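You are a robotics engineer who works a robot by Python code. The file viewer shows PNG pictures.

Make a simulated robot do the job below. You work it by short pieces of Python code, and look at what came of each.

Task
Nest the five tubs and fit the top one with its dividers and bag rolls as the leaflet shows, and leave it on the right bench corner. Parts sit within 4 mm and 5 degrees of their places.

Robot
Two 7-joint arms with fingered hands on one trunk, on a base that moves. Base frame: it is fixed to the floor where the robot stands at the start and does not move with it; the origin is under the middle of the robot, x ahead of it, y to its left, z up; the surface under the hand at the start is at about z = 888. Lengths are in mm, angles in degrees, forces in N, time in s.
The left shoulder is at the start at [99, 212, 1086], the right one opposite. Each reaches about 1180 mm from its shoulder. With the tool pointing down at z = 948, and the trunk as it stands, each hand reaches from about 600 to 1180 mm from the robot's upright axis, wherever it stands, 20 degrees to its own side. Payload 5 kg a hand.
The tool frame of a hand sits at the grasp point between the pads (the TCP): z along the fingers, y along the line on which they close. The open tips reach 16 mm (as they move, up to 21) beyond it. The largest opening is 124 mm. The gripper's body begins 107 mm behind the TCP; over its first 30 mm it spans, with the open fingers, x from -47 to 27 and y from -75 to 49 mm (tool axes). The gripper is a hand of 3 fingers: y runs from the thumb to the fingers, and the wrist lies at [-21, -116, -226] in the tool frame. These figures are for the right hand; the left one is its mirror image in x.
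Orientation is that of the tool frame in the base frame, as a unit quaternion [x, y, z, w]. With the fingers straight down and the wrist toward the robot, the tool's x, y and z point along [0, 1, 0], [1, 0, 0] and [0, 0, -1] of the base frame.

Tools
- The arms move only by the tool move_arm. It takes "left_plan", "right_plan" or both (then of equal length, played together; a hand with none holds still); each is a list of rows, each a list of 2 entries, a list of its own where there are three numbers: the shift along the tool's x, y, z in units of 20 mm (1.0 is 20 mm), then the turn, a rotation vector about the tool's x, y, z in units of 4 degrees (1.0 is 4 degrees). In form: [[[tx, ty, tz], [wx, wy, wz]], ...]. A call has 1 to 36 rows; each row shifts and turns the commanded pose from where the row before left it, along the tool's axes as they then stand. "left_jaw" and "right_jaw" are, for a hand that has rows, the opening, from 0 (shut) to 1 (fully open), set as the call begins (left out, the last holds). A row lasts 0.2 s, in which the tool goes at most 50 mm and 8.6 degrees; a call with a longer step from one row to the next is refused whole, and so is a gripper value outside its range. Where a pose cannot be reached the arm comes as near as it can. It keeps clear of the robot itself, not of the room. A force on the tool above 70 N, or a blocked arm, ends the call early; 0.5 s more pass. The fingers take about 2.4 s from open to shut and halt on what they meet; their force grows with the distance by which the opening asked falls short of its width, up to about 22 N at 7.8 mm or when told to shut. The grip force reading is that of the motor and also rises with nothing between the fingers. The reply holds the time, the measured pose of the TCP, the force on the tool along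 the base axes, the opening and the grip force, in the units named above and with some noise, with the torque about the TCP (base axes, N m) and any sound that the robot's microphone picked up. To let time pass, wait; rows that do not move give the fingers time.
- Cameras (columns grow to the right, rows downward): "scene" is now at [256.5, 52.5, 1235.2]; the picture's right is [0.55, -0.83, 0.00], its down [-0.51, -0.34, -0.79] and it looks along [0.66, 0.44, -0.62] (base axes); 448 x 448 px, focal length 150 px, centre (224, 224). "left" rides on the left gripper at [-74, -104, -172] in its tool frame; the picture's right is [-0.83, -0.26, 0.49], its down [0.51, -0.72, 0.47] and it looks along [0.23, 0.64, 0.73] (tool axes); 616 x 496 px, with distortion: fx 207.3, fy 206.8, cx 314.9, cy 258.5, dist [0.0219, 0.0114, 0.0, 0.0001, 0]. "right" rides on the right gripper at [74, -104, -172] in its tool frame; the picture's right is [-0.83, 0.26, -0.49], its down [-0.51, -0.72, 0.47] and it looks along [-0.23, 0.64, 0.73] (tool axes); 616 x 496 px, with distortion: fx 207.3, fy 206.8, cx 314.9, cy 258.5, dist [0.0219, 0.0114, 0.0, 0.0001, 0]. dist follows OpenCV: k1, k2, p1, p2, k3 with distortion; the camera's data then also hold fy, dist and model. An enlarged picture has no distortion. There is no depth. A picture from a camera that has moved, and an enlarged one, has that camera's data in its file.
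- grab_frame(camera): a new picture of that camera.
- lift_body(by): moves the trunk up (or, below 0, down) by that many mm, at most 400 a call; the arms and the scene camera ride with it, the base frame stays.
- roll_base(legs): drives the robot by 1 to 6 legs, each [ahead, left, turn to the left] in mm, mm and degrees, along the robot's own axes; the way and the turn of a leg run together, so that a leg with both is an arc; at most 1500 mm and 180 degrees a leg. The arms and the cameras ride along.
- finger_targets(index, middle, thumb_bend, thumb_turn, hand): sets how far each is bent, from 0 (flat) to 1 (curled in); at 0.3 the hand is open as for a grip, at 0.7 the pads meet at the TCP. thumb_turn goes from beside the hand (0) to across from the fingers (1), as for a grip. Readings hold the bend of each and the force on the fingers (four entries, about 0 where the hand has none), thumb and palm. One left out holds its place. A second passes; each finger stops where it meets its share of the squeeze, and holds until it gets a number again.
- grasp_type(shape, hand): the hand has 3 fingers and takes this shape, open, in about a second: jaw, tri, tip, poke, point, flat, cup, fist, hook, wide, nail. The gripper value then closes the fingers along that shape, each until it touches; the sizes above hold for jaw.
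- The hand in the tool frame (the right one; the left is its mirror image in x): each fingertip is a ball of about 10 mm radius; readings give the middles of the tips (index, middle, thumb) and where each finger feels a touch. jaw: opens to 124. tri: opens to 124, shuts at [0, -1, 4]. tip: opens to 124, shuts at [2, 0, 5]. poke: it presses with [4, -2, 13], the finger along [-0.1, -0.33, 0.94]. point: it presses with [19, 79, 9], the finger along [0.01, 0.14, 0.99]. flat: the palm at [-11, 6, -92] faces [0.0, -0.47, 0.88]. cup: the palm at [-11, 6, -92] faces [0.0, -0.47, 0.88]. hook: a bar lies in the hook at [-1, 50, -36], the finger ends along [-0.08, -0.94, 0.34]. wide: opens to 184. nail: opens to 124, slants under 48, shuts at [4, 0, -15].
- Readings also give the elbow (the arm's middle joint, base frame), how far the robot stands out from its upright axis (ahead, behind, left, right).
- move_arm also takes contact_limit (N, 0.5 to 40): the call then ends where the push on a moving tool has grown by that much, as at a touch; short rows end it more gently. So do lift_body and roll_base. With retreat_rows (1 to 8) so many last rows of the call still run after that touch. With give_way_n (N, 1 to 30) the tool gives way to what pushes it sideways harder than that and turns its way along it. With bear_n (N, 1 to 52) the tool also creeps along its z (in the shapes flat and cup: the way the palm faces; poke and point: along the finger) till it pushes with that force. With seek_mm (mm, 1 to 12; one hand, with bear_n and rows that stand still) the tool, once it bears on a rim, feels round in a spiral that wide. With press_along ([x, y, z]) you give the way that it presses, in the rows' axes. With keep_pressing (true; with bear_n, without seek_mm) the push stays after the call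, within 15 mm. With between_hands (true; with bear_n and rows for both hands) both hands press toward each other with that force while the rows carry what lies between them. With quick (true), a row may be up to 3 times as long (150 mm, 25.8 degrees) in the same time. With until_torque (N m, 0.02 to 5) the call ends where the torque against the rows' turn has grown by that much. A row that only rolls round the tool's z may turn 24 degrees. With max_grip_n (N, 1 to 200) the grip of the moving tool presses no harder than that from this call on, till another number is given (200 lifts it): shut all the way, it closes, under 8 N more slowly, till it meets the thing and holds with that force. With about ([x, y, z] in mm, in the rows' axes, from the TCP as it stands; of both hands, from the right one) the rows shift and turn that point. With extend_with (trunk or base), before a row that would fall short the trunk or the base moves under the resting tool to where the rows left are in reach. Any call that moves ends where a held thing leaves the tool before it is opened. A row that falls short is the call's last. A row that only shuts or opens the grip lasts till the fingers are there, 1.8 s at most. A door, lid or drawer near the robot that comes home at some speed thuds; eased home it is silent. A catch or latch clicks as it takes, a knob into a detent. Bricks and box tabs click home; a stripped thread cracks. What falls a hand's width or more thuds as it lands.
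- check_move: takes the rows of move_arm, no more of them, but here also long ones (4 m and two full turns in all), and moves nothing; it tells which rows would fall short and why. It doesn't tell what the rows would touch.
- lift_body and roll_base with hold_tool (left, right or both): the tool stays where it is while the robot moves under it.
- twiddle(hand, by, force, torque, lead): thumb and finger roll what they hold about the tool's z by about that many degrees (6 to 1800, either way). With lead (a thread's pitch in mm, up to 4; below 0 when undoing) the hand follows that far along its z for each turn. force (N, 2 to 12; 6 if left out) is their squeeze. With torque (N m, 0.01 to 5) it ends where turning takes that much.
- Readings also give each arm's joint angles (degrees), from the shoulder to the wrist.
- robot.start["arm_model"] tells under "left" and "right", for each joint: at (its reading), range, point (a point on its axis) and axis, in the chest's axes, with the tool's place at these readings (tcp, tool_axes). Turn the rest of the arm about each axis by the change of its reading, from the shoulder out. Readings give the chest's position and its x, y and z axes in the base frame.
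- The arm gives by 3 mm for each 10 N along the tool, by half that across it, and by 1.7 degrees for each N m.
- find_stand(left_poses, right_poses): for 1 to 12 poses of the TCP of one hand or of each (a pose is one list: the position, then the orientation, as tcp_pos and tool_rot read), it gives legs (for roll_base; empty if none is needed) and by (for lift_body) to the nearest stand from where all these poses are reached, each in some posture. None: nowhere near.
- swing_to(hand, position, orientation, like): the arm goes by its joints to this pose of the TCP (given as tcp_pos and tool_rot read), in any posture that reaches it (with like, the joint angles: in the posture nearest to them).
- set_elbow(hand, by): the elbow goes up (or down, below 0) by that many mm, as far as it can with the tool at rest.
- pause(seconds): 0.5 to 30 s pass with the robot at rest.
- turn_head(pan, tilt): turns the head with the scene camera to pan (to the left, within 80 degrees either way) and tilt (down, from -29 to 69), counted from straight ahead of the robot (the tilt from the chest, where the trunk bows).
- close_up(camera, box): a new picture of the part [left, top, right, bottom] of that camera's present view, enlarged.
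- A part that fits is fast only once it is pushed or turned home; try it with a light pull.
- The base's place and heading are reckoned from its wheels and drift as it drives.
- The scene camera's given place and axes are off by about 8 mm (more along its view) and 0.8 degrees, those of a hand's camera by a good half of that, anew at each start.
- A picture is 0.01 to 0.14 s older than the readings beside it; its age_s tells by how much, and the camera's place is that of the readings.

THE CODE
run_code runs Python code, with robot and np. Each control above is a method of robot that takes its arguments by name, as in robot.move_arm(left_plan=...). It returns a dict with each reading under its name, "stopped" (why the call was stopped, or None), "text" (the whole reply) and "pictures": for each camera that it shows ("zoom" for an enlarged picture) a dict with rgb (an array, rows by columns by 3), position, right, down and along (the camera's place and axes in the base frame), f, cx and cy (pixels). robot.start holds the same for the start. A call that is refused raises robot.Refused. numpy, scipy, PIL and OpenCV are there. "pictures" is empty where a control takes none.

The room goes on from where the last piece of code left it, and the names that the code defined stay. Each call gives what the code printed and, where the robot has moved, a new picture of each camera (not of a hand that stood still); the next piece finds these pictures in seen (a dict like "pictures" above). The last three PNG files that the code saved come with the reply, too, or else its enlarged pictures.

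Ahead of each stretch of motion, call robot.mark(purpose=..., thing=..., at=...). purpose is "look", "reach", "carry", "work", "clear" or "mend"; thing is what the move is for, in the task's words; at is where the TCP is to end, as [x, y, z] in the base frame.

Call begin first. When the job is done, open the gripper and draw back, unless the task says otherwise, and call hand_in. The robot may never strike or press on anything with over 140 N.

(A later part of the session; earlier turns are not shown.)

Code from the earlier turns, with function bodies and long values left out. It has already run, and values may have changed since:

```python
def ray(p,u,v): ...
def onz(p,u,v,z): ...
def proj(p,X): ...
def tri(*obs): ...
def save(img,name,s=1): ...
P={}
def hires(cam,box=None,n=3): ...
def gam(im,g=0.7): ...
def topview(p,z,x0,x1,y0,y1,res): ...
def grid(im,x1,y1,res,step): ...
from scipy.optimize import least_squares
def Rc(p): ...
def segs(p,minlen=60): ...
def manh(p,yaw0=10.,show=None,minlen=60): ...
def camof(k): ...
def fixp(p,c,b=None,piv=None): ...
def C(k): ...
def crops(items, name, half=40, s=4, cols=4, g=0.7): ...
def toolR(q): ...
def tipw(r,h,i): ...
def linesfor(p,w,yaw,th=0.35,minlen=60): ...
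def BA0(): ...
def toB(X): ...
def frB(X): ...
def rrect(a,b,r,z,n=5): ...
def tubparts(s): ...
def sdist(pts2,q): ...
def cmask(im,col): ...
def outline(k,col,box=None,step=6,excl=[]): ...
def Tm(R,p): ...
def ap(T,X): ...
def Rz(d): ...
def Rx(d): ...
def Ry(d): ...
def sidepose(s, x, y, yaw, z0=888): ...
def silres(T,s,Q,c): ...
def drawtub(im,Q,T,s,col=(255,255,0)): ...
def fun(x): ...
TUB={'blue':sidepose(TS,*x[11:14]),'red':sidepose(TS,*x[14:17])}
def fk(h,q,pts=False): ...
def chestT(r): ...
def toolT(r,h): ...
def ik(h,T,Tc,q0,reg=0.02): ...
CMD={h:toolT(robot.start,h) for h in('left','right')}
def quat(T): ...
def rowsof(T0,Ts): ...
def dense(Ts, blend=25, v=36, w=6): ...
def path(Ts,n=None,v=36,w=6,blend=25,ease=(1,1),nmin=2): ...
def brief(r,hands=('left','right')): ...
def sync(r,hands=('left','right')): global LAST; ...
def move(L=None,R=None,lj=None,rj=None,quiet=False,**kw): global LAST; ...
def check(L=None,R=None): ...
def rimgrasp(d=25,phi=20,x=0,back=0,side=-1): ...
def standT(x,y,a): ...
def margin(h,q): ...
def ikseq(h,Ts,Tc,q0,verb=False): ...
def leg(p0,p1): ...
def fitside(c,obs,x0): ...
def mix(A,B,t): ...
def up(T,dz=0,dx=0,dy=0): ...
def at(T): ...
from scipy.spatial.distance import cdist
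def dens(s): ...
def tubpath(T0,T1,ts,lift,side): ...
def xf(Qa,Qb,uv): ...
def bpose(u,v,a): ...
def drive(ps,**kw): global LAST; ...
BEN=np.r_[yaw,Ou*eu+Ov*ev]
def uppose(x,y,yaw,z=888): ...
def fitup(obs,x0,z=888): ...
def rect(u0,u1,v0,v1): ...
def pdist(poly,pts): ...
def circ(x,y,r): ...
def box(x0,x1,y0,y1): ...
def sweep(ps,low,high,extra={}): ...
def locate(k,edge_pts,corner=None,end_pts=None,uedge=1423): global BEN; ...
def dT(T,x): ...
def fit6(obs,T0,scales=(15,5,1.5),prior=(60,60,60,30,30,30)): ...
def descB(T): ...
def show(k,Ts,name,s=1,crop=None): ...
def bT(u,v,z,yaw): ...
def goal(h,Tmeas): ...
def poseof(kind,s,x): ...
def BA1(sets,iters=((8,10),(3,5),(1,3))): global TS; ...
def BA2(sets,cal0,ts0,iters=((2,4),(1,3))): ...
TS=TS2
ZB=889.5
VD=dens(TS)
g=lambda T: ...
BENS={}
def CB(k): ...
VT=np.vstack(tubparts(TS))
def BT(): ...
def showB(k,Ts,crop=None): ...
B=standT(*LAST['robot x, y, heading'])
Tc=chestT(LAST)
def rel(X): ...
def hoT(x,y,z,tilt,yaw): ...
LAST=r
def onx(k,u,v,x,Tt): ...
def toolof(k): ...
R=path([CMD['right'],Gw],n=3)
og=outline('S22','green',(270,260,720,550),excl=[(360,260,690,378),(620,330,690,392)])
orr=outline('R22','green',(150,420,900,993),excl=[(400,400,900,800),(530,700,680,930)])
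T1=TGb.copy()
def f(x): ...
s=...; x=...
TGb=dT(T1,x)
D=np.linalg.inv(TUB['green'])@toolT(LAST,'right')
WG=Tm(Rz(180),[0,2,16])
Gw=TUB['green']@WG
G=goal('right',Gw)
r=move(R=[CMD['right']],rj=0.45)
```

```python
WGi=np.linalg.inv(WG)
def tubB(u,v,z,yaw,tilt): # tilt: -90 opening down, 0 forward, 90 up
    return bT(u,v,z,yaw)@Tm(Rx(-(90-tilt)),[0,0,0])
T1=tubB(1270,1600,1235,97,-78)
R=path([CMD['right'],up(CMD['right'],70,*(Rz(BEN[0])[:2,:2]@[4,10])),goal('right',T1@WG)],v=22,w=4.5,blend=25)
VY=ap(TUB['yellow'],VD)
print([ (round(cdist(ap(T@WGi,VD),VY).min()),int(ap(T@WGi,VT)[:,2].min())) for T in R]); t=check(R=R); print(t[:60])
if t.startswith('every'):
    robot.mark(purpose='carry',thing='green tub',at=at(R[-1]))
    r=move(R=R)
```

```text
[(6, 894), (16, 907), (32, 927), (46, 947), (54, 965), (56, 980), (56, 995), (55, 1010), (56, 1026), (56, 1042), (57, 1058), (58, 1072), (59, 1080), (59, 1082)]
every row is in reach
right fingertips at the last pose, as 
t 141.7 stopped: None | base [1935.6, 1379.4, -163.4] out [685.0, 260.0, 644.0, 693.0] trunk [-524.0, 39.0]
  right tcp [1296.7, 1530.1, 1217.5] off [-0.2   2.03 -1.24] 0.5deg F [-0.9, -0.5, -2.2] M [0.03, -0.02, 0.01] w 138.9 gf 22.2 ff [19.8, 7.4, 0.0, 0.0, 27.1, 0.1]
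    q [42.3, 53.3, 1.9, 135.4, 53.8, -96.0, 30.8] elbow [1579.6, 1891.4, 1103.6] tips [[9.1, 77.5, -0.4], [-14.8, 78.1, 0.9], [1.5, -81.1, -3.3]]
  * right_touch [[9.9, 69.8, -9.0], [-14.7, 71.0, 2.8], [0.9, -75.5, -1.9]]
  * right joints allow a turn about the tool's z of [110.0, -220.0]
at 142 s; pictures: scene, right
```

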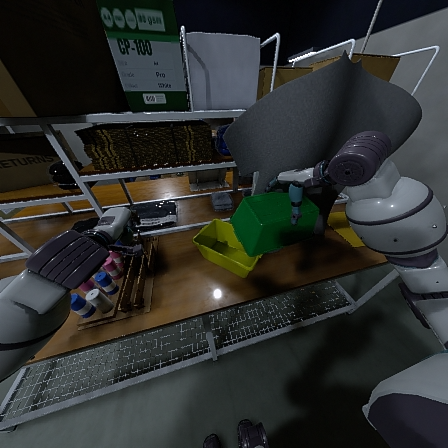

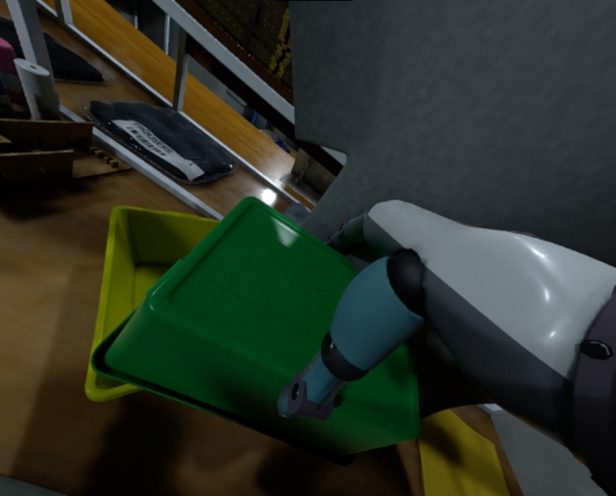

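```python
Tho=hoT(520,-10,1140,25,0)
R=path([CMD['right'],goal('right',hoT(612,-215,1232,-45,3)@WG),goal('right',hoT(575,-90,1195,-10,0)@WG),goal('right',Tho@WG)],v=30,w=5.5,blend=25)
preL=Tho@rimgrasp(phi=22,back=75); waitL=up(preL,25,*(B[:2,1]*40))
w=mix(CMD['left'],waitL,0.45); w[:3,3]=ap(B,[660,230,1320])
L=path([CMD['left'],w,waitL],n=len(R))
def handpts(h,T,op=36):
    s=1 if h=='right' else -1
    p=[[8*s,op,5,11],[-16*s,op,5,11],[0,-op,3,11],[0,op/2+35,-40,24],[0,45,-90,28],[0,-op/2-30,-30,14],[0,-48,-65,18],[0,-35,-110,26],[-8*s,-10,-130,36],[-15*s,-70,-170,42],[-21*s,-116,-226,72],[74*s,-104,-180,26]]
    p=np.array(p,float); return ap(T,p[:,:3]),p[:,3]
def clear(h,T,X,op=36):
    p,rad=handpts(h,T,op); return (cdist(p,X).min(1)-rad).min()
print(len(R),[round(clear('left',a,ap(b_@WGi,VD))) for a,b_ in zip(L,R)])
print([ (round(cdist(ap(T@WGi,VD),VY).min())) for T in R],[round(clear('right',T,VY,80)) for T in R])
print([int(toB(ap(T@WGi,VT))[:,0].min()) for T in R])
print(check(L,R))
for q,e,pts in ikseq('right',R[::3]+[R[-1]],Tc,LAST['right_joint angles']): print('  R',np.round(q),round(e,1),np.round(rel(pts[3])),np.round(rel(pts[5])))
```

```text
22 [305, 300, 295, 292, 291, 281, 272, 262, 249, 229, 198, 160, 123, 87, 55, 28, 17, 25, 39, 49, 52, 54]
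[58, 54, 49, 45, 43, 42, 42, 41, 39, 38, 39, 41, 44, 48, 51, 55, 59, 64, 61, 55, 52, 51] [175, 167, 155, 147, 141, 139, 141, 141, 127, 114, 102, 92, 84, 77, 70, 66, 63, 63, 65, 68, 71, 72]
[1125, 1116, 1102, 1089, 1077, 1067, 1059, 1058, 1064, 1072, 1081, 1092, 1104, 1117, 1133, 1148, 1148, 1149, 1152, 1155, 1157, 1157]
right hand would fall short: row 7, 8, 9, 10, 11, 12, 13, 14, 15, 16, 17, 18, 19, 20, 21 (row 7: joint 4 at its end (1 is at the shoulder); short by 17.0 mm and 5.0 degrees; another posture of the arm reaches the last pose; with extend_with the robot looks for a place from which the rows are in reach)
left fingertips at the last pose, as now bent (base frame): [[1300.0, 1170.0, 1315.0], [1307.0, 1147.0, 1315.0], [1359.0, 1178.0, 1354.0]]
right fingertips at the last pose, as now bent (base frame): [[1456.0, 1238.0, 1216.0], [1448.0, 1261.0, 1216.0], [1392.0, 1226.0, 1071.0]]
  R [ 43.  53.   1. 136.  52. -96.  32.] 0.0 [ 199. -590. 1100.] [ 411. -358. 1413.]
  R [ 39.  47.  -3. 142.  35. -87.  34.] 0.0 [ 198. -559. 1057.] [ 390. -310. 1369.]
  R [ 35.  40. -10. 144.  12. -75.  37.] 4.1 [ 192. -510. 1002.] [ 385. -255. 1309.]
  R [ 24.  31. -18. 144. -20. -56.  42.] 12.1 [ 135. -443.  934.] [ 367. -192. 1216.]
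  R [ 15.  18. -23. 141. -51. -38.  51.] 0.0 [  61. -343.  881.] [ 346. -128. 1144.]
  R [ 17.  26. -38. 132. -96. -45.  91.] 0.0 [  77. -396.  901.] [ 348.  -83. 1058.]
  R [  23.   28.  -50.  121. -121.  -61.  110.] 0.0 [ 115. -406.  911.] [364. -46. 980.]
  R [  26.   26.  -53.  115. -130.  -68.  115.] 0.0 [ 134. -396.  910.] [378. -28. 945.]
  R [  26.   26.  -53.  115. -130.  -68.  115.] 0.0 [ 134. -396.  910.] [378. -28. 945.]
at 142 s; pictures: scene
```

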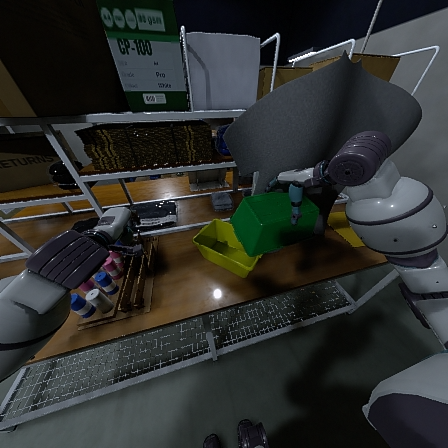

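```python
Tho=hoT(535,-20,1145,25,0)
R=path([CMD['right'],goal('right',hoT(640,-215,1232,-62,5)@WG),goal('right',hoT(672,-90,1222,-38,0)@WG),goal('right',hoT(615,-40,1190,-6,0)@WG),goal('right',Tho@WG)],v=30,w=5.5,blend=25)
preL=Tho@rimgrasp(phi=22,back=75); waitL=up(preL,25,*(B[:2,1]*40))
w=mix(CMD['left'],waitL,0.55); w[:3,3]=ap(B,[680,250,1350])
L=path([CMD['left'],w,waitL],n=len(R))
print(len(R),[round(clear('left',a,ap(b_@WGi,VD))) for a,b_ in zip(L,R)])
print([ (round(cdist(ap(T@WGi,VD),VY).min())) for T in R],[round(clear('right',T,VY,80)) for T in R])
print([int(toB(ap(T@WGi,VT))[:,0].min()) for T in R])
t=check(L,R); print(t)
```

```text
24 [304, 297, 289, 285, 281, 270, 259, 242, 226, 210, 200, 186, 161, 134, 107, 82, 60, 39, 25, 23, 35, 51, 53, 54]
[58, 55, 51, 48, 45, 42, 38, 36, 35, 36, 36, 36, 37, 40, 43, 48, 53, 57, 62, 68, 65, 60, 57, 56] [174, 166, 157, 153, 154, 160, 155, 143, 132, 123, 113, 104, 95, 88, 81, 76, 71, 66, 63, 61, 60, 61, 62, 63]
[1124, 1111, 1091, 1071, 1052, 1036, 1025, 1017, 1009, 1004, 1006, 1016, 1028, 1042, 1056, 1072, 1091, 1110, 1115, 1121, 1129, 1136, 1141, 1142]
every row is in reach
left fingertips at the last pose, as now bent (base frame): [[1283.0, 1177.0, 1319.0], [1290.0, 1154.0, 1319.0], [1341.0, 1184.0, 1358.0]]
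right fingertips at the last pose, as now bent (base frame): [[1438.0, 1243.0, 1221.0], [1430.0, 1265.0, 1221.0], [1374.0, 1231.0, 1076.0]]
at 142 s; pictures: scene
```

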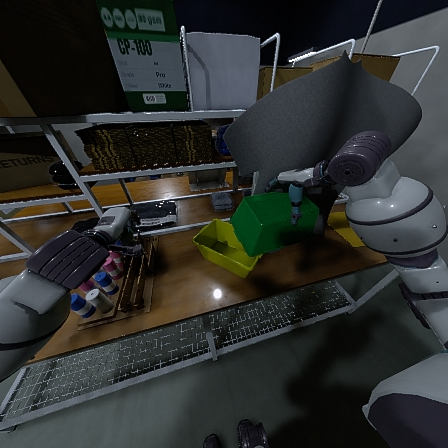

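```python
Tho=hoT(530,-20,1168,24,0)
R=path([CMD['right'],goal('right',hoT(640,-215,1232,-62,5)@WG),goal('right',hoT(672,-90,1222,-38,0)@WG),goal('right',hoT(615,-40,1195,-6,0)@WG),goal('right',Tho@WG)],v=30,w=5.5,blend=25)
preL=Tho@rimgrasp(phi=22,back=80); waitL=up(preL,30,*(B[:2,1]*30))
w=mix(CMD['left'],waitL,0.6); w[:3,3]=ap(B,[690,250,1380])
L=path([CMD['left'],w,waitL],n=len(R))
print(len(R),[round(clear('left',a,ap(b_@WGi,VD))) for a,b_ in zip(L,R)])
t=check(L,R); print(t[:200])
if t.startswith('every'):
    robot.mark(purpose='carry',thing='green tub',at=at(R[-1]))
    r=move(L,R)
    P['S23']=hires('scene',n=3); P['R23']=hires('right',n=2); P['L23']=hires('left',n=2)
    Tg=fit6([(k,outline(k,'green')) for k in('S23','R23','L23')],toolT(r,'right')@WGi)
    show('S23',[Tg],'a.png',1,(300,350,1000,950)); save(np.hstack([show('L23',[Tg],None),show('R23',[Tg],None)]),'b.png',0.7)
```

```text
23 [304, 297, 290, 288, 281, 271, 257, 241, 225, 213, 207, 191, 163, 135, 109, 82, 60, 44, 37, 44, 57, 62, 62]
every row is in reach
left fingertips at the last pose, as now bent (base frame): [[1279.0, 1185.0, 1347.0], [1285.0, 1162.0, 1347.0], [1336.0, 1193.0, 1388.0]]
right fingertips at the last pose, as n
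t 147.2 stopped: None | base [1935.6, 1379.4, -163.4] out [764.0, 260.0, 464.0, 497.0] trunk [-524.0, 39.0]
  left tcp [1305.5, 1183.1, 1371.6] off [-1.2   1.49  1.11] 0.1deg F [-0.4, 0.4, 0.3] M [-0.01, -0.01, -0.02] w 51.1 gf 0.0 ff [0.0, 0.0, 0.0, 0.0, 0.0, 0.0]
    q [125.5, 24.9, -84.8, 83.3, 103.7, -103.5, 60.5] elbow [1608.7, 880.7, 1498.9] tips [[-8.4, 33.4, 5.1], [14.7, 33.3, 4.1], [0.1, -35.9, 3.1]]
  right tcp [1409.9, 1242.9, 1172.9] off [ 0.98  1.54 -0.11] 0.3deg F [0.9, -0.8, -1.9] M [0.01, -0.09, -0.01] w 138.9 gf 22.2 ff [19.4, 6.7, 0.0, 0.1, 28.3, 0.0]
    q [26.3, 27.3, -51.4, 118.4, -126.6, -64.9, 113.3] elbow [1690.0, 1725.3, 914.2] tips [[9.0, 76.8, 1.7], [-14.8, 78.1, 0.9], [0.7, -81.3, -2.9]]
  * right_touch [[10.1, 68.7, -6.1], [-15.3, 71.2, 1.8], [-0.3, -74.0, -2.3]]
  * left joints allow a turn about the tool's z of [130.0, -80.0]
  * right joints allow a turn about the tool's z of [100.0, -110.0]
fit [1.17 4.48 8.44 0.62 0.92 0.64] med 3.11 inl 0.43
at 147 s; pictures: scene, right, left, a.png, b.png
```

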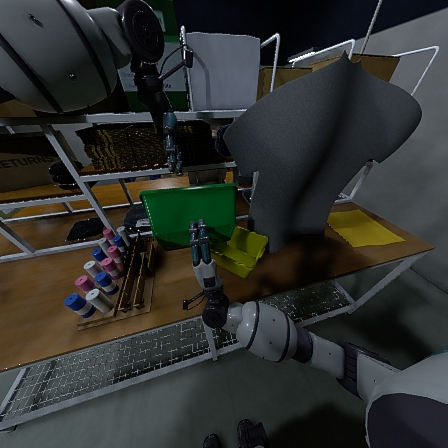

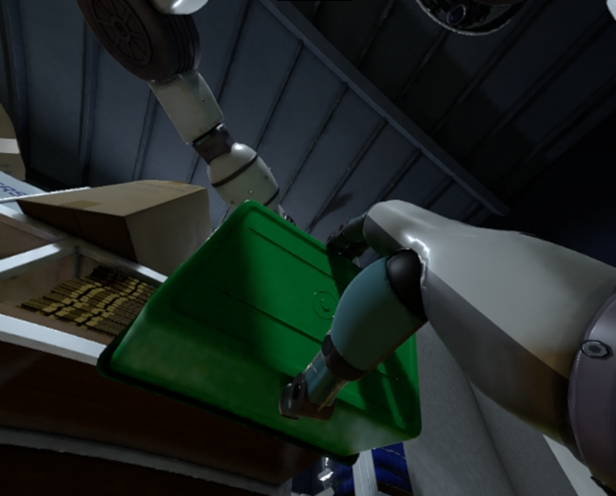

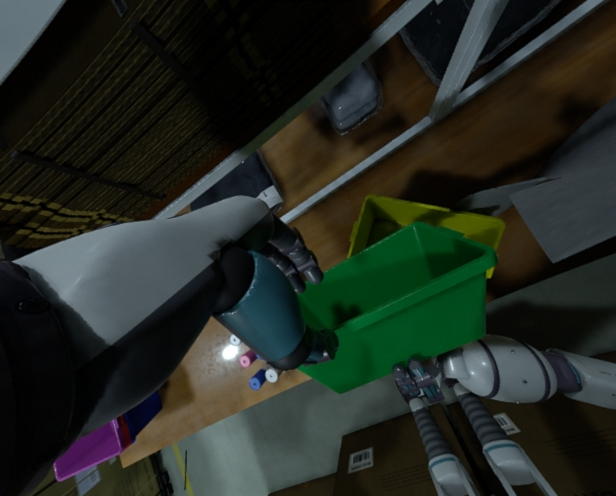

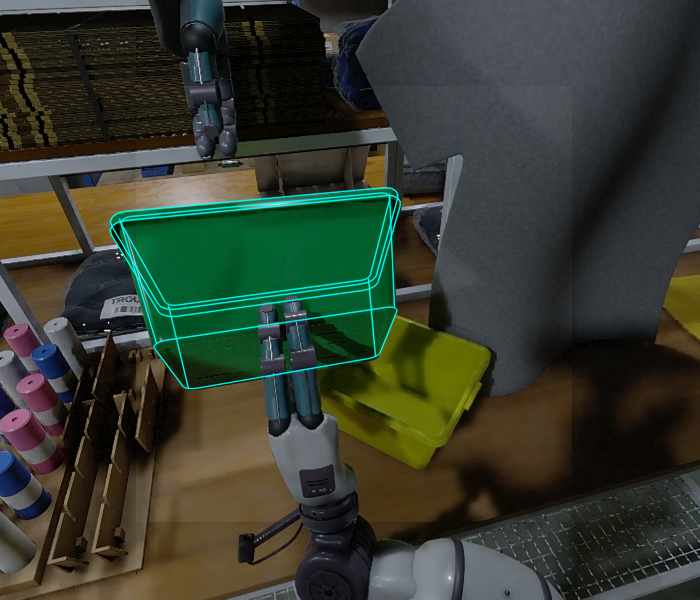

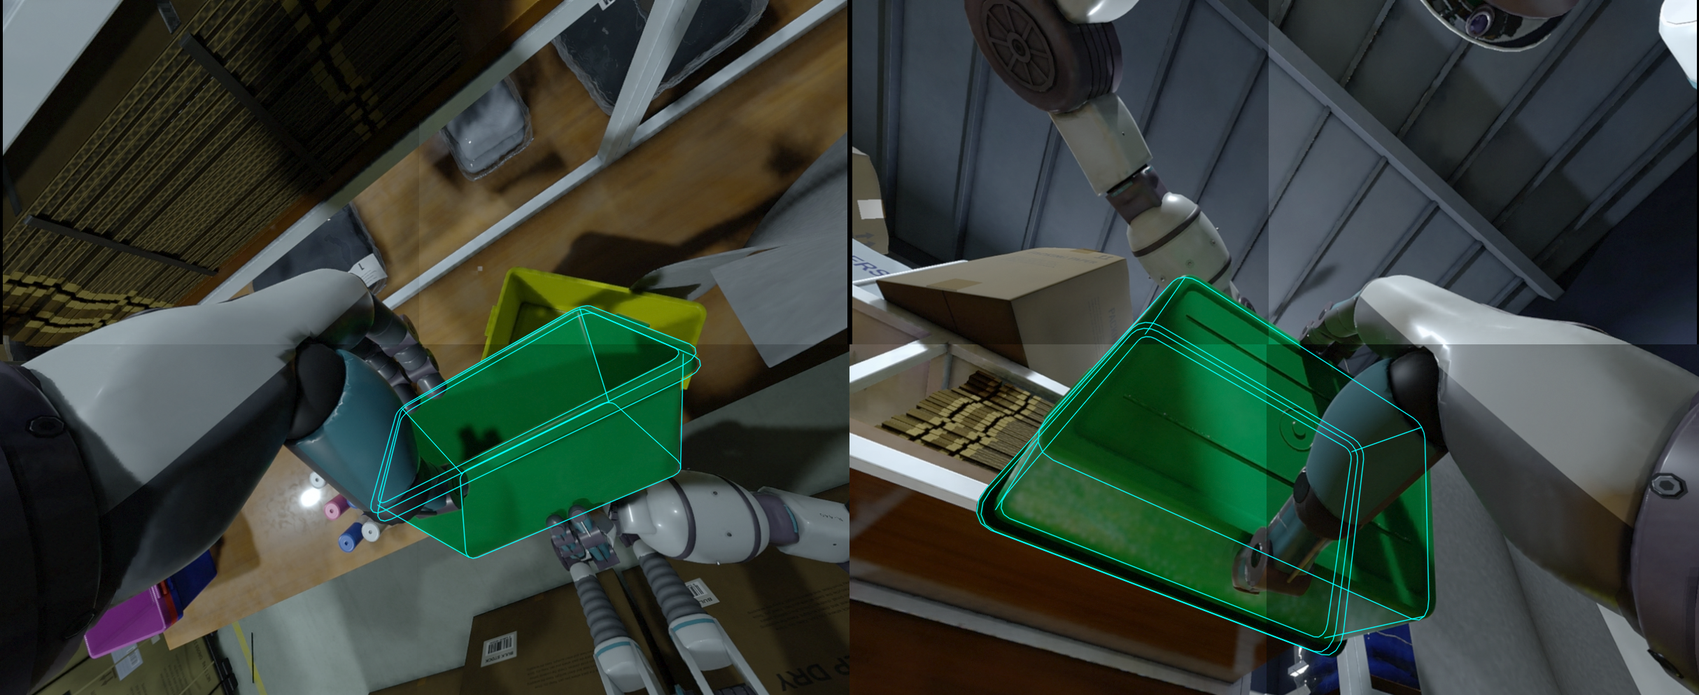

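```python
GT2=rimgrasp(d=24,phi=21)
GL=Tg@GT2
L=path([CMD['left'],goal('left',Tg@rimgrasp(d=24,phi=21,back=50)),goal('left',GL)],v=20,blend=15)
t=check(L=L); print(len(L),t[:50],[round(clear('left',a,ap(Tg,VD))) for a in L])
if t.startswith('every'):
    robot.mark(purpose='reach',thing='green tub',at=at(GL))
    r=move(L=L)
    if not r['stopped'] and max(r['left_finger forces'])<1:
        r=move(L=[CMD['left']],lj=0); brief(r,['right'])
```

```text
9 every row is in reach
left fingertips at the last  [57, 49, 35, 22, 14, 18, 22, 20, 20]
t 149.5 stopped: None | base [1935.6, 1379.4, -163.4] out [704.0, 260.0, 463.0, 497.0] trunk [-524.0, 39.0]
  left tcp [1355.2, 1233.5, 1295.6] off [0.28 3.17 0.95] 0.1deg F [0.4, 0.7, 0.4] M [0.0, -0.02, 0.02] w 51.1 gf 0.1 ff [0.0, 0.0, 0.0, 0.0, 0.0, 0.0]
    q [121.8, 25.7, -87.0, 96.0, 102.6, -98.9, 70.7] elbow [1605.4, 873.0, 1472.9] tips [[-8.4, 33.4, 5.1], [14.7, 33.3, 4.1], [0.1, -35.9, 3.1]]
  * right_touch [[9.4, 69.0, -7.2], [-14.8, 71.2, 2.0], [0.6, -73.8, -1.6]]
  * left joints allow a turn about the tool's z of [150.0, -90.0]
t 152.2 stopped: None | base [1935.6, 1379.4, -163.4] out [703.0, 260.0, 463.0, 497.0] trunk [-524.0, 39.0]
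  left tcp [1356.0, 1232.8, 1294.8] off [1.08 2.47 0.15] 0.2deg F [0.5, 0.4, -1.3] M [-0.01, -0.05, 0.0] w 0.9 gf 21.7 ff [12.0, 4.9, 0.1, 0.1, 16.3, 0.0]
    q [121.7, 25.8, -87.0, 96.1, 102.7, -98.9, 70.8] elbow [1605.9, 873.2, 1469.8] tips [[-8.3, 7.0, 4.9], [15.8, 7.4, 4.9], [-0.4, -10.2, 2.5]]
  * left_mean force [-0.09, 0.09, 0.03]
  * left_touch [[-8.2, 1.5, 1.7], [16.0, 0.6, 0.7], [0.2, -2.9, 6.1]]
  * right_mean force [0.13, 0.06, -2.15]
  * right_touch [[9.0, 68.8, -7.0], [-14.5, 71.3, 1.9], [1.1, -73.7, -2.5]]
  * left joints allow a turn about the tool's z of [150.0, -90.0]
t 152.2 stopped: None | base [1935.6, 1379.4, -163.4] out [703.0, 260.0, 463.0, 497.0] trunk [-524.0, 39.0]
  right tcp [1409.4, 1242.9, 1173.2] off [0.48 1.54 0.19] 0.4deg F [-0.1, 0.6, -1.3] M [-0.01, -0.01, 0.01] w 138.7 gf 21.9 ff [19.6, 6.8, 0.1, 0.1, 27.5, 0.1]
    q [26.2, 27.4, -51.6, 117.9, -126.8, -65.2, 113.6] elbow [1686.0, 1725.6, 916.5] tips [[9.0, 76.8, 1.7], [-14.8, 78.1, 0.9], [0.8, -81.1, -3.1]]
  * left_mean force [-0.09, 0.09, 0.03]
  * left_touch [[-8.2, 1.5, 1.7], [16.0, 0.6, 0.7], [0.2, -2.9, 6.1]]
  * right_mean force [0.13, 0.06, -2.15]
  * right_touch [[9.0, 68.8, -7.0], [-14.5, 71.3, 1.9], [1.1, -73.7, -2.5]]
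  * left joints allow a turn about the tool's z of [150.0, -90.0]
at 152 s; pictures: scene, left
```

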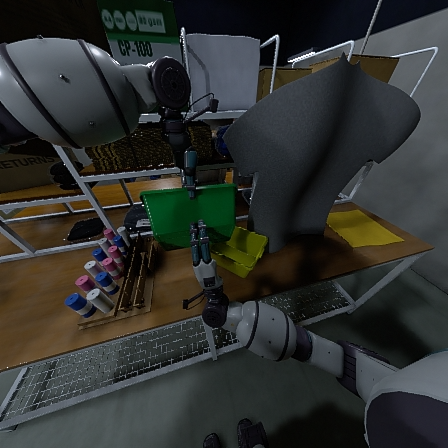

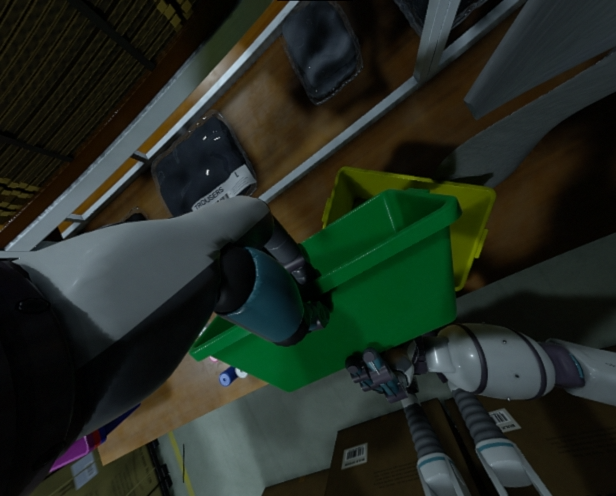

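```python
robot.mark(purpose='clear',thing='green tub',at=at(CMD['right']))
r=move(R=[CMD['right']],rj=1.0); brief(r,['left'])
P['S24']=hires('scene',box=[120,160,290,290],n=2); P['L24']=hires('left',n=2); P['R24']=hires('right',n=2)
Tg=fit6([(k,outline(k,'green')) for k in('S24','L24')],Tg)
Ty=fitup([('S24',outline('S24','yellow')),('L24',outline('L24','yellow'))],[*TUB['yellow'][:2,3],BEN[0]+44],ZB)
show('S24',[Tg,Ty],'a.png')
TUB['yellow']=Ty
GY=Ty@rimgrasp(d=23,phi=21); print(descB(GY))
for dv in (0,-140,-280):
    Tcc=up(Tc,0,*(Rz(BEN[0])[:2,1]*dv))
    for q0 in ([40,34,-16,130,11,-87,36],LAST['right_joint angles']):
        q,e,pts=ik('right',GY,Tcc,q0); print(dv,np.round(q),round(e,1),np.round(toB(pts[3])),np.round(toB(pts[5])))
```

```text
t 153.9 stopped: None | base [1935.6, 1379.4, -163.4] out [704.0, 260.0, 463.0, 497.0] trunk [-524.0, 39.0]
  right tcp [1409.5, 1242.8, 1173.3] off [0.58 1.44 0.29] 0.5deg F [-0.1, 0.8, 0.1] M [-0.01, 0.02, -0.01] w 183.9 gf 0.0 ff [0.0, 0.0, 0.0, 0.0, 0.1, 0.1]
    q [26.2, 27.4, -51.6, 118.0, -126.8, -65.2, 113.6] elbow [1686.0, 1725.6, 916.5] tips [[9.3, 100.8, -18.9], [-14.8, 101.2, -17.9], [-0.4, -103.0, -19.8]]
  * left_mean force [0.08, 0.15, 0.19]
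  * left_touch [[-8.2, 0.5, 2.8], [17.0, 0.8, 1.7], [0.2, -3.4, 4.8]]
  * right_mean force [-0.02, 0.06, -0.55]
  * right joints allow a turn about the tool's z of [100.0, -110.0]
t 153.9 stopped: None | base [1935.6, 1379.4, -163.4] out [704.0, 260.0, 463.0, 497.0] trunk [-524.0, 39.0]
  left tcp [1355.7, 1232.6, 1294.8] off [0.78 2.27 0.15] 0.3deg F [-0.9, -0.6, -0.2] M [0.08, 0.0, 0.01] w 0.0 gf 22.2 ff [13.1, 6.0, 0.1, 0.0, 17.4, 0.0]
    q [121.7, 25.8, -87.0, 96.1, 102.7, -98.9, 70.7] elbow [1605.9, 873.2, 1469.8] tips [[-7.6, 6.3, 5.0], [15.8, 7.4, 4.9], [-0.4, -10.2, 2.5]]
  * left_mean force [0.08, 0.15, 0.19]
  * left_touch [[-8.2, 0.5, 2.8], [17.0, 0.8, 1.7], [0.2, -3.4, 4.8]]
  * right_mean force [-0.02, 0.06, -0.55]
  * right joints allow a turn about the tool's z of [100.0, -110.0]
fit [ 0.41 13.47 13.75  8.28  0.71 -1.48] med 1.48 inl 0.56
[1269.85 1353.05   60.03] bench [1194.65 1438.03] 43.93786616043205 10.081037550177257
(array([1257.6 , 1372.71, 1000.95]), array([ 148.4 ,    0.  , -136.06]))
0 [  34.   11.  -46.  123.  -55. -115.   59.] 0.0 [1626. 1550.  900.] [1423. 1231. 1132.]
0 [ 23.  -3. -34. 123. -67. -98.  49.] 0.0 [1715. 1440.  872.] [1423. 1231. 1132.]
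-140 [  28.   24.  -34.  131.  -43. -108.   61.] 0.0 [1674. 1525.  915.] [1423. 1231. 1132.]
-140 [  23.   17.  -27.  131.  -48. -101.   53.] 0.0 [1707. 1467.  886.] [1423. 1231. 1132.]
-280 [ 18.  33. -15. 133. -30. -96.  60.] 0.0 [1748. 1461.  938.] [1423. 1231. 1132.]
-280 [ 19.  37. -18. 133. -28. -98.  64.] 0.0 [1740. 1486.  956.] [1423. 1231. 1132.]
at 154 s; pictures: scene, right, a.png
```

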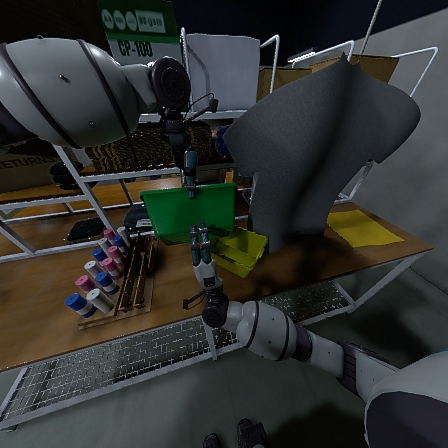

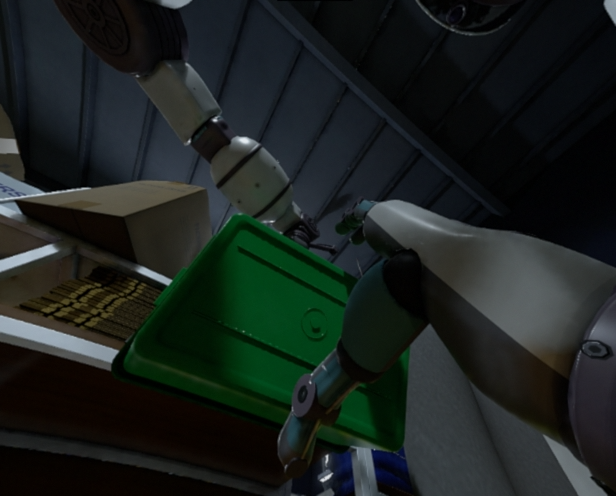

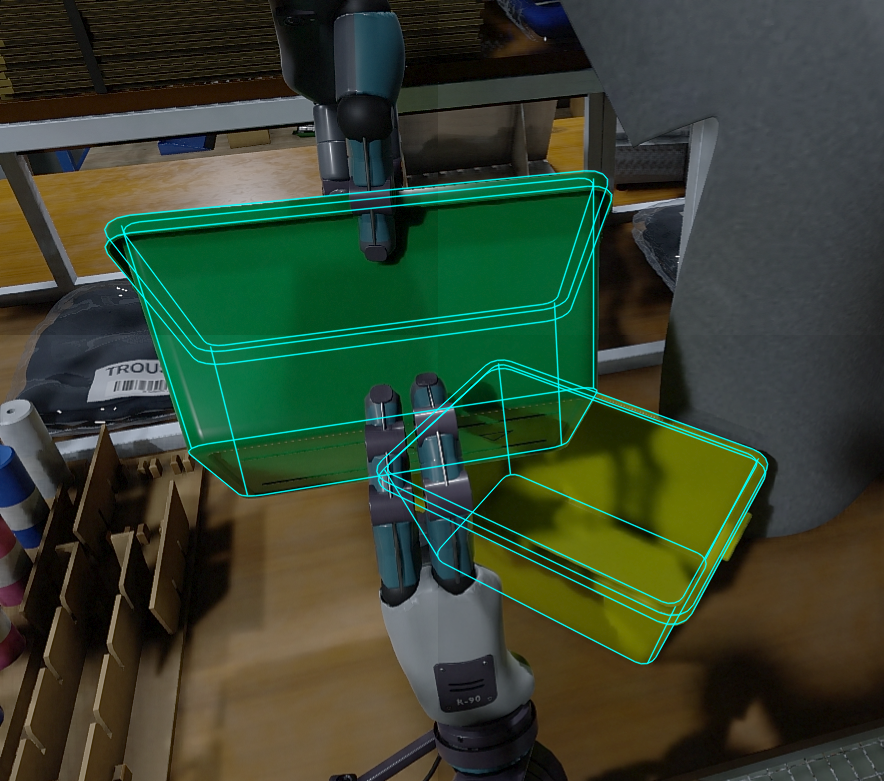

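```python
GTL=rimgrasp(d=24,phi=22)
Tg0=toolT(LAST,'left')@np.linalg.inv(GTL)
upG=B@Tm(Rz(-90),[752,250,1085])
m1=up(mix(Tg0,upG,0.18),18,*(B[:2,0]*25))
L=path([CMD['left'],goal('left',m1@GTL),goal('left',upG@GTL)],v=30,w=5,blend=20)
preY=Ty@rimgrasp(d=23,phi=21,back=50)
m=mix(CMD['right'],preY,0.55); m[:3,3]=frB([1275,1370,1140])
R0_=path([CMD['right'],m,up(preY,30),preY,GY],v=30,w=5.5,blend=20)
R=[CMD['right']]*4+R0_
print(len(L),len(R)); n=max(len(L),len(R)); Lx=L+[L[-1]]*(n-len(L))
VY=ap(Ty,VD)
print([round(clear('right',b_,ap(a@np.linalg.inv(GTL),VD),100 if i<8 else 60)) for i,(a,b_) in enumerate(zip(Lx,R))])
print([round(clear('right',b_,VY,36)) for b_ in R])
print([round((cdist(handpts('left',a)[0],handpts('right',b_)[0])-handpts('left',a)[1][:,None]-handpts('right',b_)[1]).min()) for a,b_ in zip(Lx,R)])
print([int(handpts('right',b_)[0][10,2]) for b_ in R],[int(toB(handpts('right',b_)[0][10])[0]) for b_ in R])
print(check(Lx,R))
```

```text
17 27
[11, 11, 28, 50, 68, 72, 78, 87, 78, 99, 118, 133, 152, 174, 189, 196, 194, 190, 183, 168, 153, 138, 131, 140, 145, 147, 147]
[104, 104, 104, 104, 106, 105, 102, 98, 95, 92, 88, 83, 79, 75, 71, 65, 59, 54, 49, 44, 40, 35, 25, 14, 21, 21, 21]
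[89, 93, 103, 111, 112, 117, 130, 148, 169, 190, 187, 183, 185, 193, 168, 149, 135, 124, 113, 105, 91, 75, 72, 88, 104, 115, 118]
[975, 975, 975, 975, 977, 982, 993, 1004, 1018, 1032, 1047, 1063, 1080, 1098, 1114, 1128, 1142, 1156, 1169, 1181, 1193, 1204, 1200, 1174, 1151, 1137, 1132] [1456, 1456, 1456, 1456, 1459, 1467, 1479, 1489, 1498, 1505, 1510, 1512, 1513, 1512, 1509, 1505, 1499, 1491, 1481, 1469, 1456, 1441, 1430, 1428, 1425, 1424, 1423]
every row is in reach
left fingertips at the last pose, as now bent (base frame): [[1361.0, 956.0, 1196.0], [1367.0, 933.0, 1198.0], [1377.0, 952.0, 1189.0]]
right fingertips at the last pose, as now bent (base frame): [[1278.0, 1339.0, 1070.0], [1289.0, 1361.0, 1069.0], [1433.0, 1260.0, 964.0]]
at 154 s; pictures: scene
```

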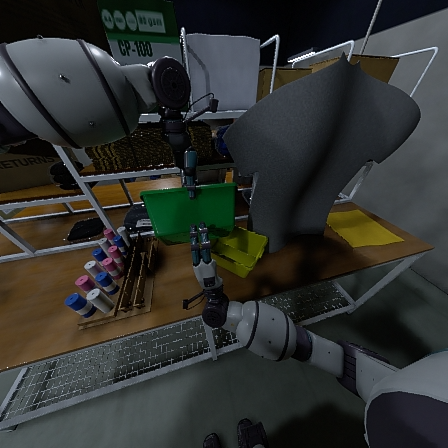

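```python
robot.mark(purpose='reach',thing='yellow tub',at=at(GY))
r=move(Lx,R,rj=0.28)
P['S25']=hires('scene',box=[100,170,290,300],n=2); P['R25']=hires('right',n=2)
show('S25',[Ty,toolT(r,'left')@np.linalg.inv(GTL)],'a.png'); show('R25',[Ty],'b.png',0.8)
```

```text
t 160.4 stopped: None | base [1935.6, 1379.4, -163.4] out [703.0, 260.0, 730.0, 290.0] trunk [-524.0, 39.0]
  left tcp [1370.7, 950.7, 1196.5] off [-2.18  1.85 -0.14] 0.5deg F [0.6, -0.9, -2.0] M [0.04, -0.19, 0.02] w 0.0 gf 21.9 ff [13.8, 7.0, 0.0, 0.0, 21.1, 0.0]
    q [110.0, 70.7, -97.4, 135.6, 19.9, -64.9, 84.1] elbow [1904.8, 687.4, 1351.0] tips [[-8.7, 7.2, 4.9], [15.6, 8.1, 4.8], [-0.4, -10.2, 2.5]]
  right tcp [1348.3, 1307.7, 1000.2] off [-0.13 -0.04 -0.75] 0.5deg F [-1.2, -0.4, 0.5] M [0.01, 0.03, -0.01] w 51.7 gf 0.1 ff [0.0, 0.0, 0.1, 0.0, 0.0, 0.1]
    q [24.8, 0.1, -36.1, 123.0, -64.2, -101.2, 51.2] elbow [1747.5, 1520.3, 873.0] tips [[9.2, 35.2, 4.9], [-15.7, 36.6, 5.0], [-0.5, -37.0, 3.8]]
  * left_touch [[-8.1, 0.6, 2.7], [16.2, 1.8, 1.9], [0.2, -3.3, 5.9]]
  * left joints allow a turn about the tool's z of [250.0, -90.0]
  * right joints allow a turn about the tool's z of [60.0, -330.0]
at 160 s; pictures: scene, right, left, a.png, b.png
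```

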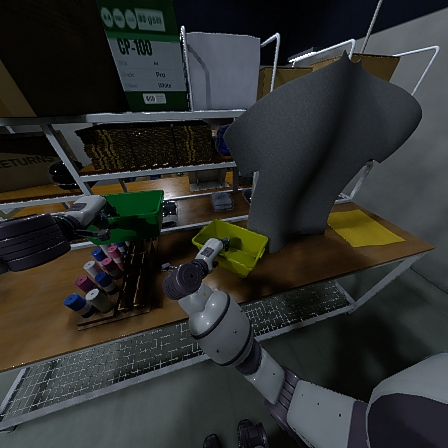

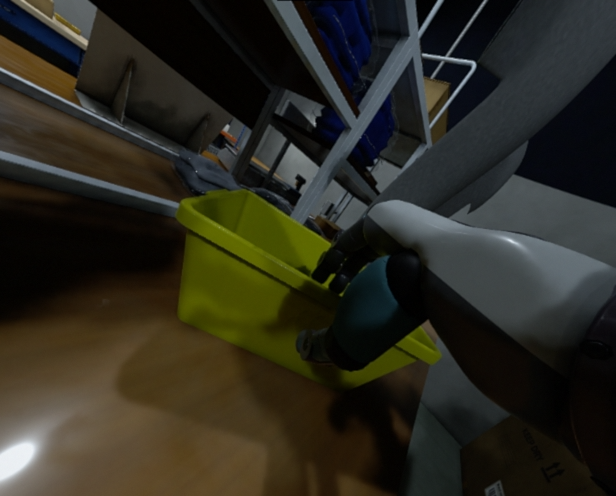

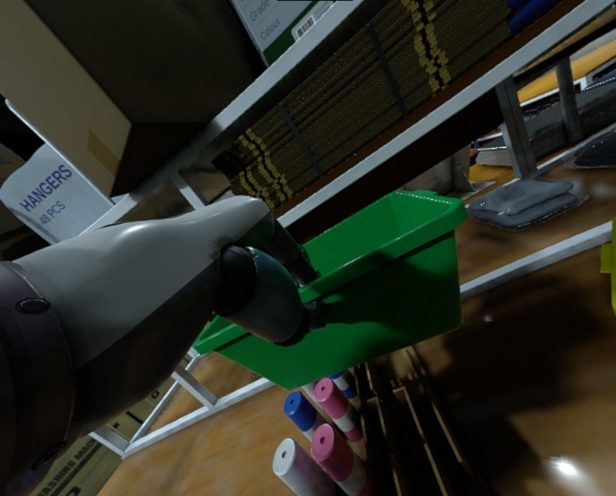

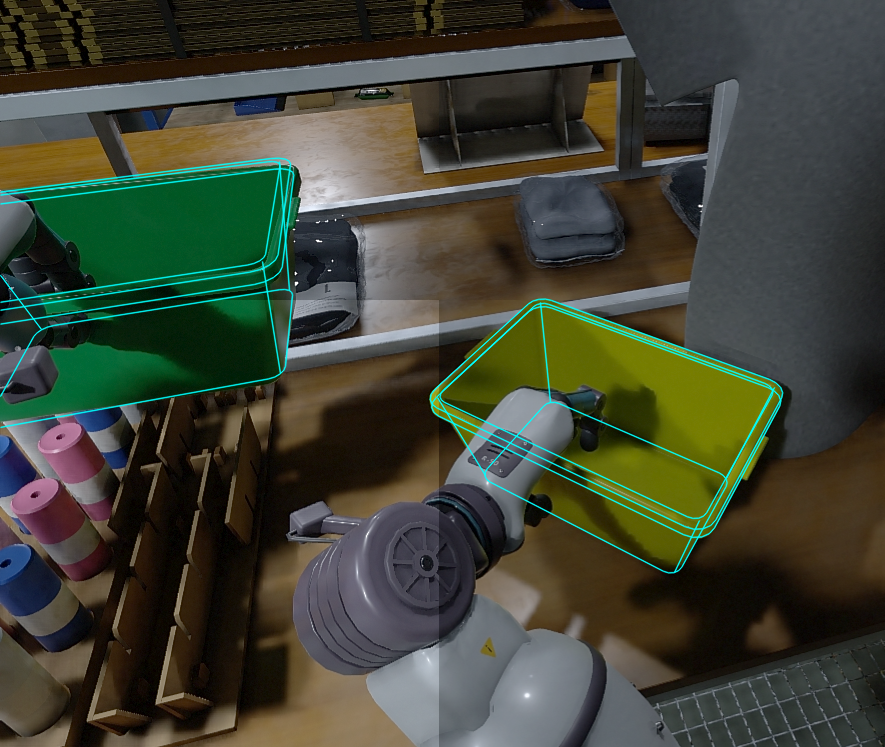

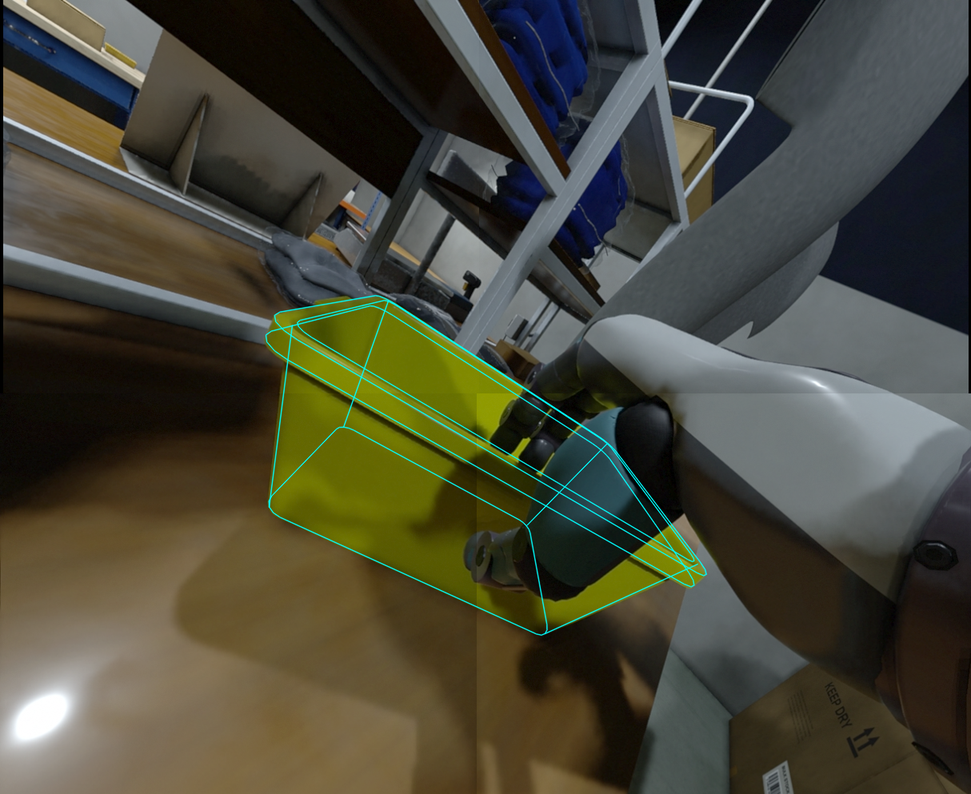

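```python
print(tri((CB('S14z'),592,118),(CB('L17'),502,362),(CB('S18'),135,70)))
print(tri((CB('S14'),897,316),(CB('S20'),108,344)))
robot.mark(purpose='reach',thing='yellow tub',at=at(GY))
r=move(R=[CMD['right']],rj=0)
GTY=rimgrasp(d=23,phi=21)
upY=B@Tm(Rz(-92),[745,-150,1085])
R=path([CMD['right'],goal('right',up(mix(Ty,upY,0.08),75)@GTY),goal('right',upY@GTY)],v=28,w=5,blend=25)
VG=ap(toolT(LAST,'left')@np.linalg.inv(GTL),VD)
print([round(cdist(ap(T@np.linalg.inv(GTY),VD),VG).min()) for T in R],[round(clear('right',T,VG,12)) for T in R])
t=check(R=R); print(t[:200])
if t.startswith('every') and r['right_grip_force']>15:
    robot.mark(purpose='carry',thing='yellow tub',at=at(R[-1]))
    r=move(R=R)
```

```text
(array([ 950.1 ,  100.75, 1215.49]), [4.1, 3.8, 3.2])
(array([ 828.73,  785.14, 1487.58]), [2.0, 2.0])
t 163.6 stopped: None | base [1935.6, 1379.4, -163.4] out [702.0, 260.0, 730.0, 290.0] trunk [-524.0, 39.0]
  right tcp [1349.1, 1308.0, 1001.9] off [0.67 0.26 0.95] 0.4deg F [-0.3, -0.1, -0.8] M [-0.01, -0.12, 0.06] w 0.2 gf 22.2 ff [11.3, 8.3, 0.0, 0.0, 19.9, 0.0]
    q [24.9, 0.0, -36.1, 123.2, -64.2, -101.3, 50.9] elbow [1747.5, 1520.3, 873.0] tips [[7.6, 9.5, 3.4], [-16.9, 6.5, 4.9], [0.3, -10.1, 3.3]]
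  * left_mean force [0.12, 0.04, -2.26]
  * left_touch [[-8.1, -0.1, 1.8], [16.3, 2.8, 2.1], [-0.6, -3.1, 5.9]]
  * right_mean force [0.02, 0.03, 0.05]
  * right_touch [[7.9, 2.4, 1.9], [-16.3, 0.0, 3.2], [0.0, -3.1, 6.4]]
  * right joints allow a turn about the tool's z of [60.0, -330.0]
[129, 122, 115, 110, 105, 100, 96, 93, 89, 83, 79, 77, 77, 78, 79] [146, 144, 137, 129, 129, 135, 144, 154, 165, 177, 190, 204, 212, 215, 216]
every row is in reach
right fingertips at the last pose, as now bent (base frame): [[1259.0, 1325.0, 1196.0], [1254.0, 1348.0, 1195.0], [1273.0, 1336.0, 1187.0]]
t 167.1 stopped: None | base [1935.6, 1379.4, -163.4] out [703.0, 260.0, 730.0, 400.0] trunk [-524.0, 39.0]
  right tcp [1265.7, 1334.4, 1195.8] off [-0.48  1.77  0.3 ] 0.5deg F [-0.7, 0.3, -2.6] M [0.04, -0.23, 0.02] w 0.2 gf 21.6 ff [13.7, 7.9, 0.1, 0.0, 22.0, 0.0]
    q [43.1, 14.6, -15.1, 137.2, -1.3, -94.5, 21.5] elbow [1575.5, 1602.9, 943.7] tips [[7.6, 9.5, 3.4], [-17.2, 5.9, 4.4], [0.3, -10.1, 3.3]]
  * left_touch [[-7.8, 0.2, 1.8], [16.0, 1.6, 2.1], [0.1, -2.7, 6.2]]
  * right_touch [[8.2, 1.9, 0.9], [-16.4, 0.8, 3.0], [-0.9, -3.0, 6.4]]
  * right joints allow a turn about the tool's z of [90.0, -260.0]
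at 167 s; pictures: scene, right
```

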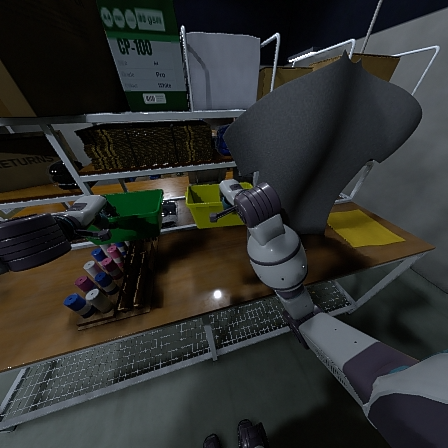

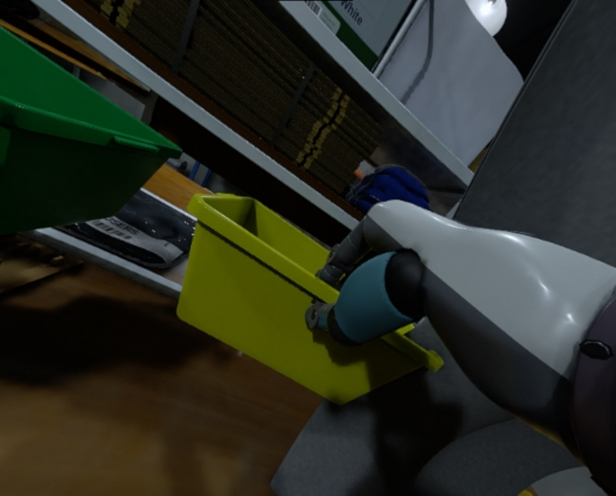

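```python
robot.mark(purpose='carry',thing='green tub and yellow tub',at=list(frB([1210,190,1196])))
r=drive([bpose(1872,440,180)])
r=robot.turn_head(pan=0,tilt=42); LAST=r
P['S26']=hires('scene',n=3); P['L26']=hires('left',n=2); P['R26']=hires('right',n=2); save(gam(P['S26']),'a.png')
```

```text
[[-27. 839.  -1.]]
t 174.9 stopped: None | base [2196.3, 575.6, -163.8] out [703.0, 260.0, 730.0, 400.0] trunk [-524.0, 40.0]
  left tcp [1625.1, 155.8, 1196.2] off [-5.48  6.81 -0.44] 0.5deg F [0.1, -0.8, -2.8] M [0.09, -0.25, 0.01] w 0.0 gf 22.4 ff [13.9, 8.2, 0.1, 0.1, 22.5, 0.0]
    q [110.0, 70.6, -97.4, 135.6, 19.6, -65.1, 84.0] elbow [2163.5, -113.0, 1353.6] tips [[-8.7, 7.2, 4.9], [14.3, 7.9, 3.9], [-0.4, -10.2, 2.5]]
  right tcp [1525.2, 539.6, 1196.2] off [-1.37  6.1   0.7 ] 0.4deg F [-0.3, 0.0, -2.3] M [0.01, -0.2, -0.02] w 0.2 gf 21.8 ff [13.2, 9.9, 0.0, 0.0, 23.3, 0.0]
    q [43.0, 14.5, -15.1, 137.2, -1.4, -94.5, 21.5] elbow [1840.4, 803.8, 945.3] tips [[7.6, 9.5, 3.4], [-14.5, 5.8, 5.1], [0.3, -10.1, 3.3]]
  * left_touch [[-8.1, 0.0, 1.8], [15.2, 0.7, 1.1], [-1.8, -2.9, 5.7]]
  * right_touch [[7.8, 2.0, 1.2], [-14.3, 0.0, 2.2], [-0.3, -2.5, 6.5]]
at 176 s; pictures: scene, right, left, a.png
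```

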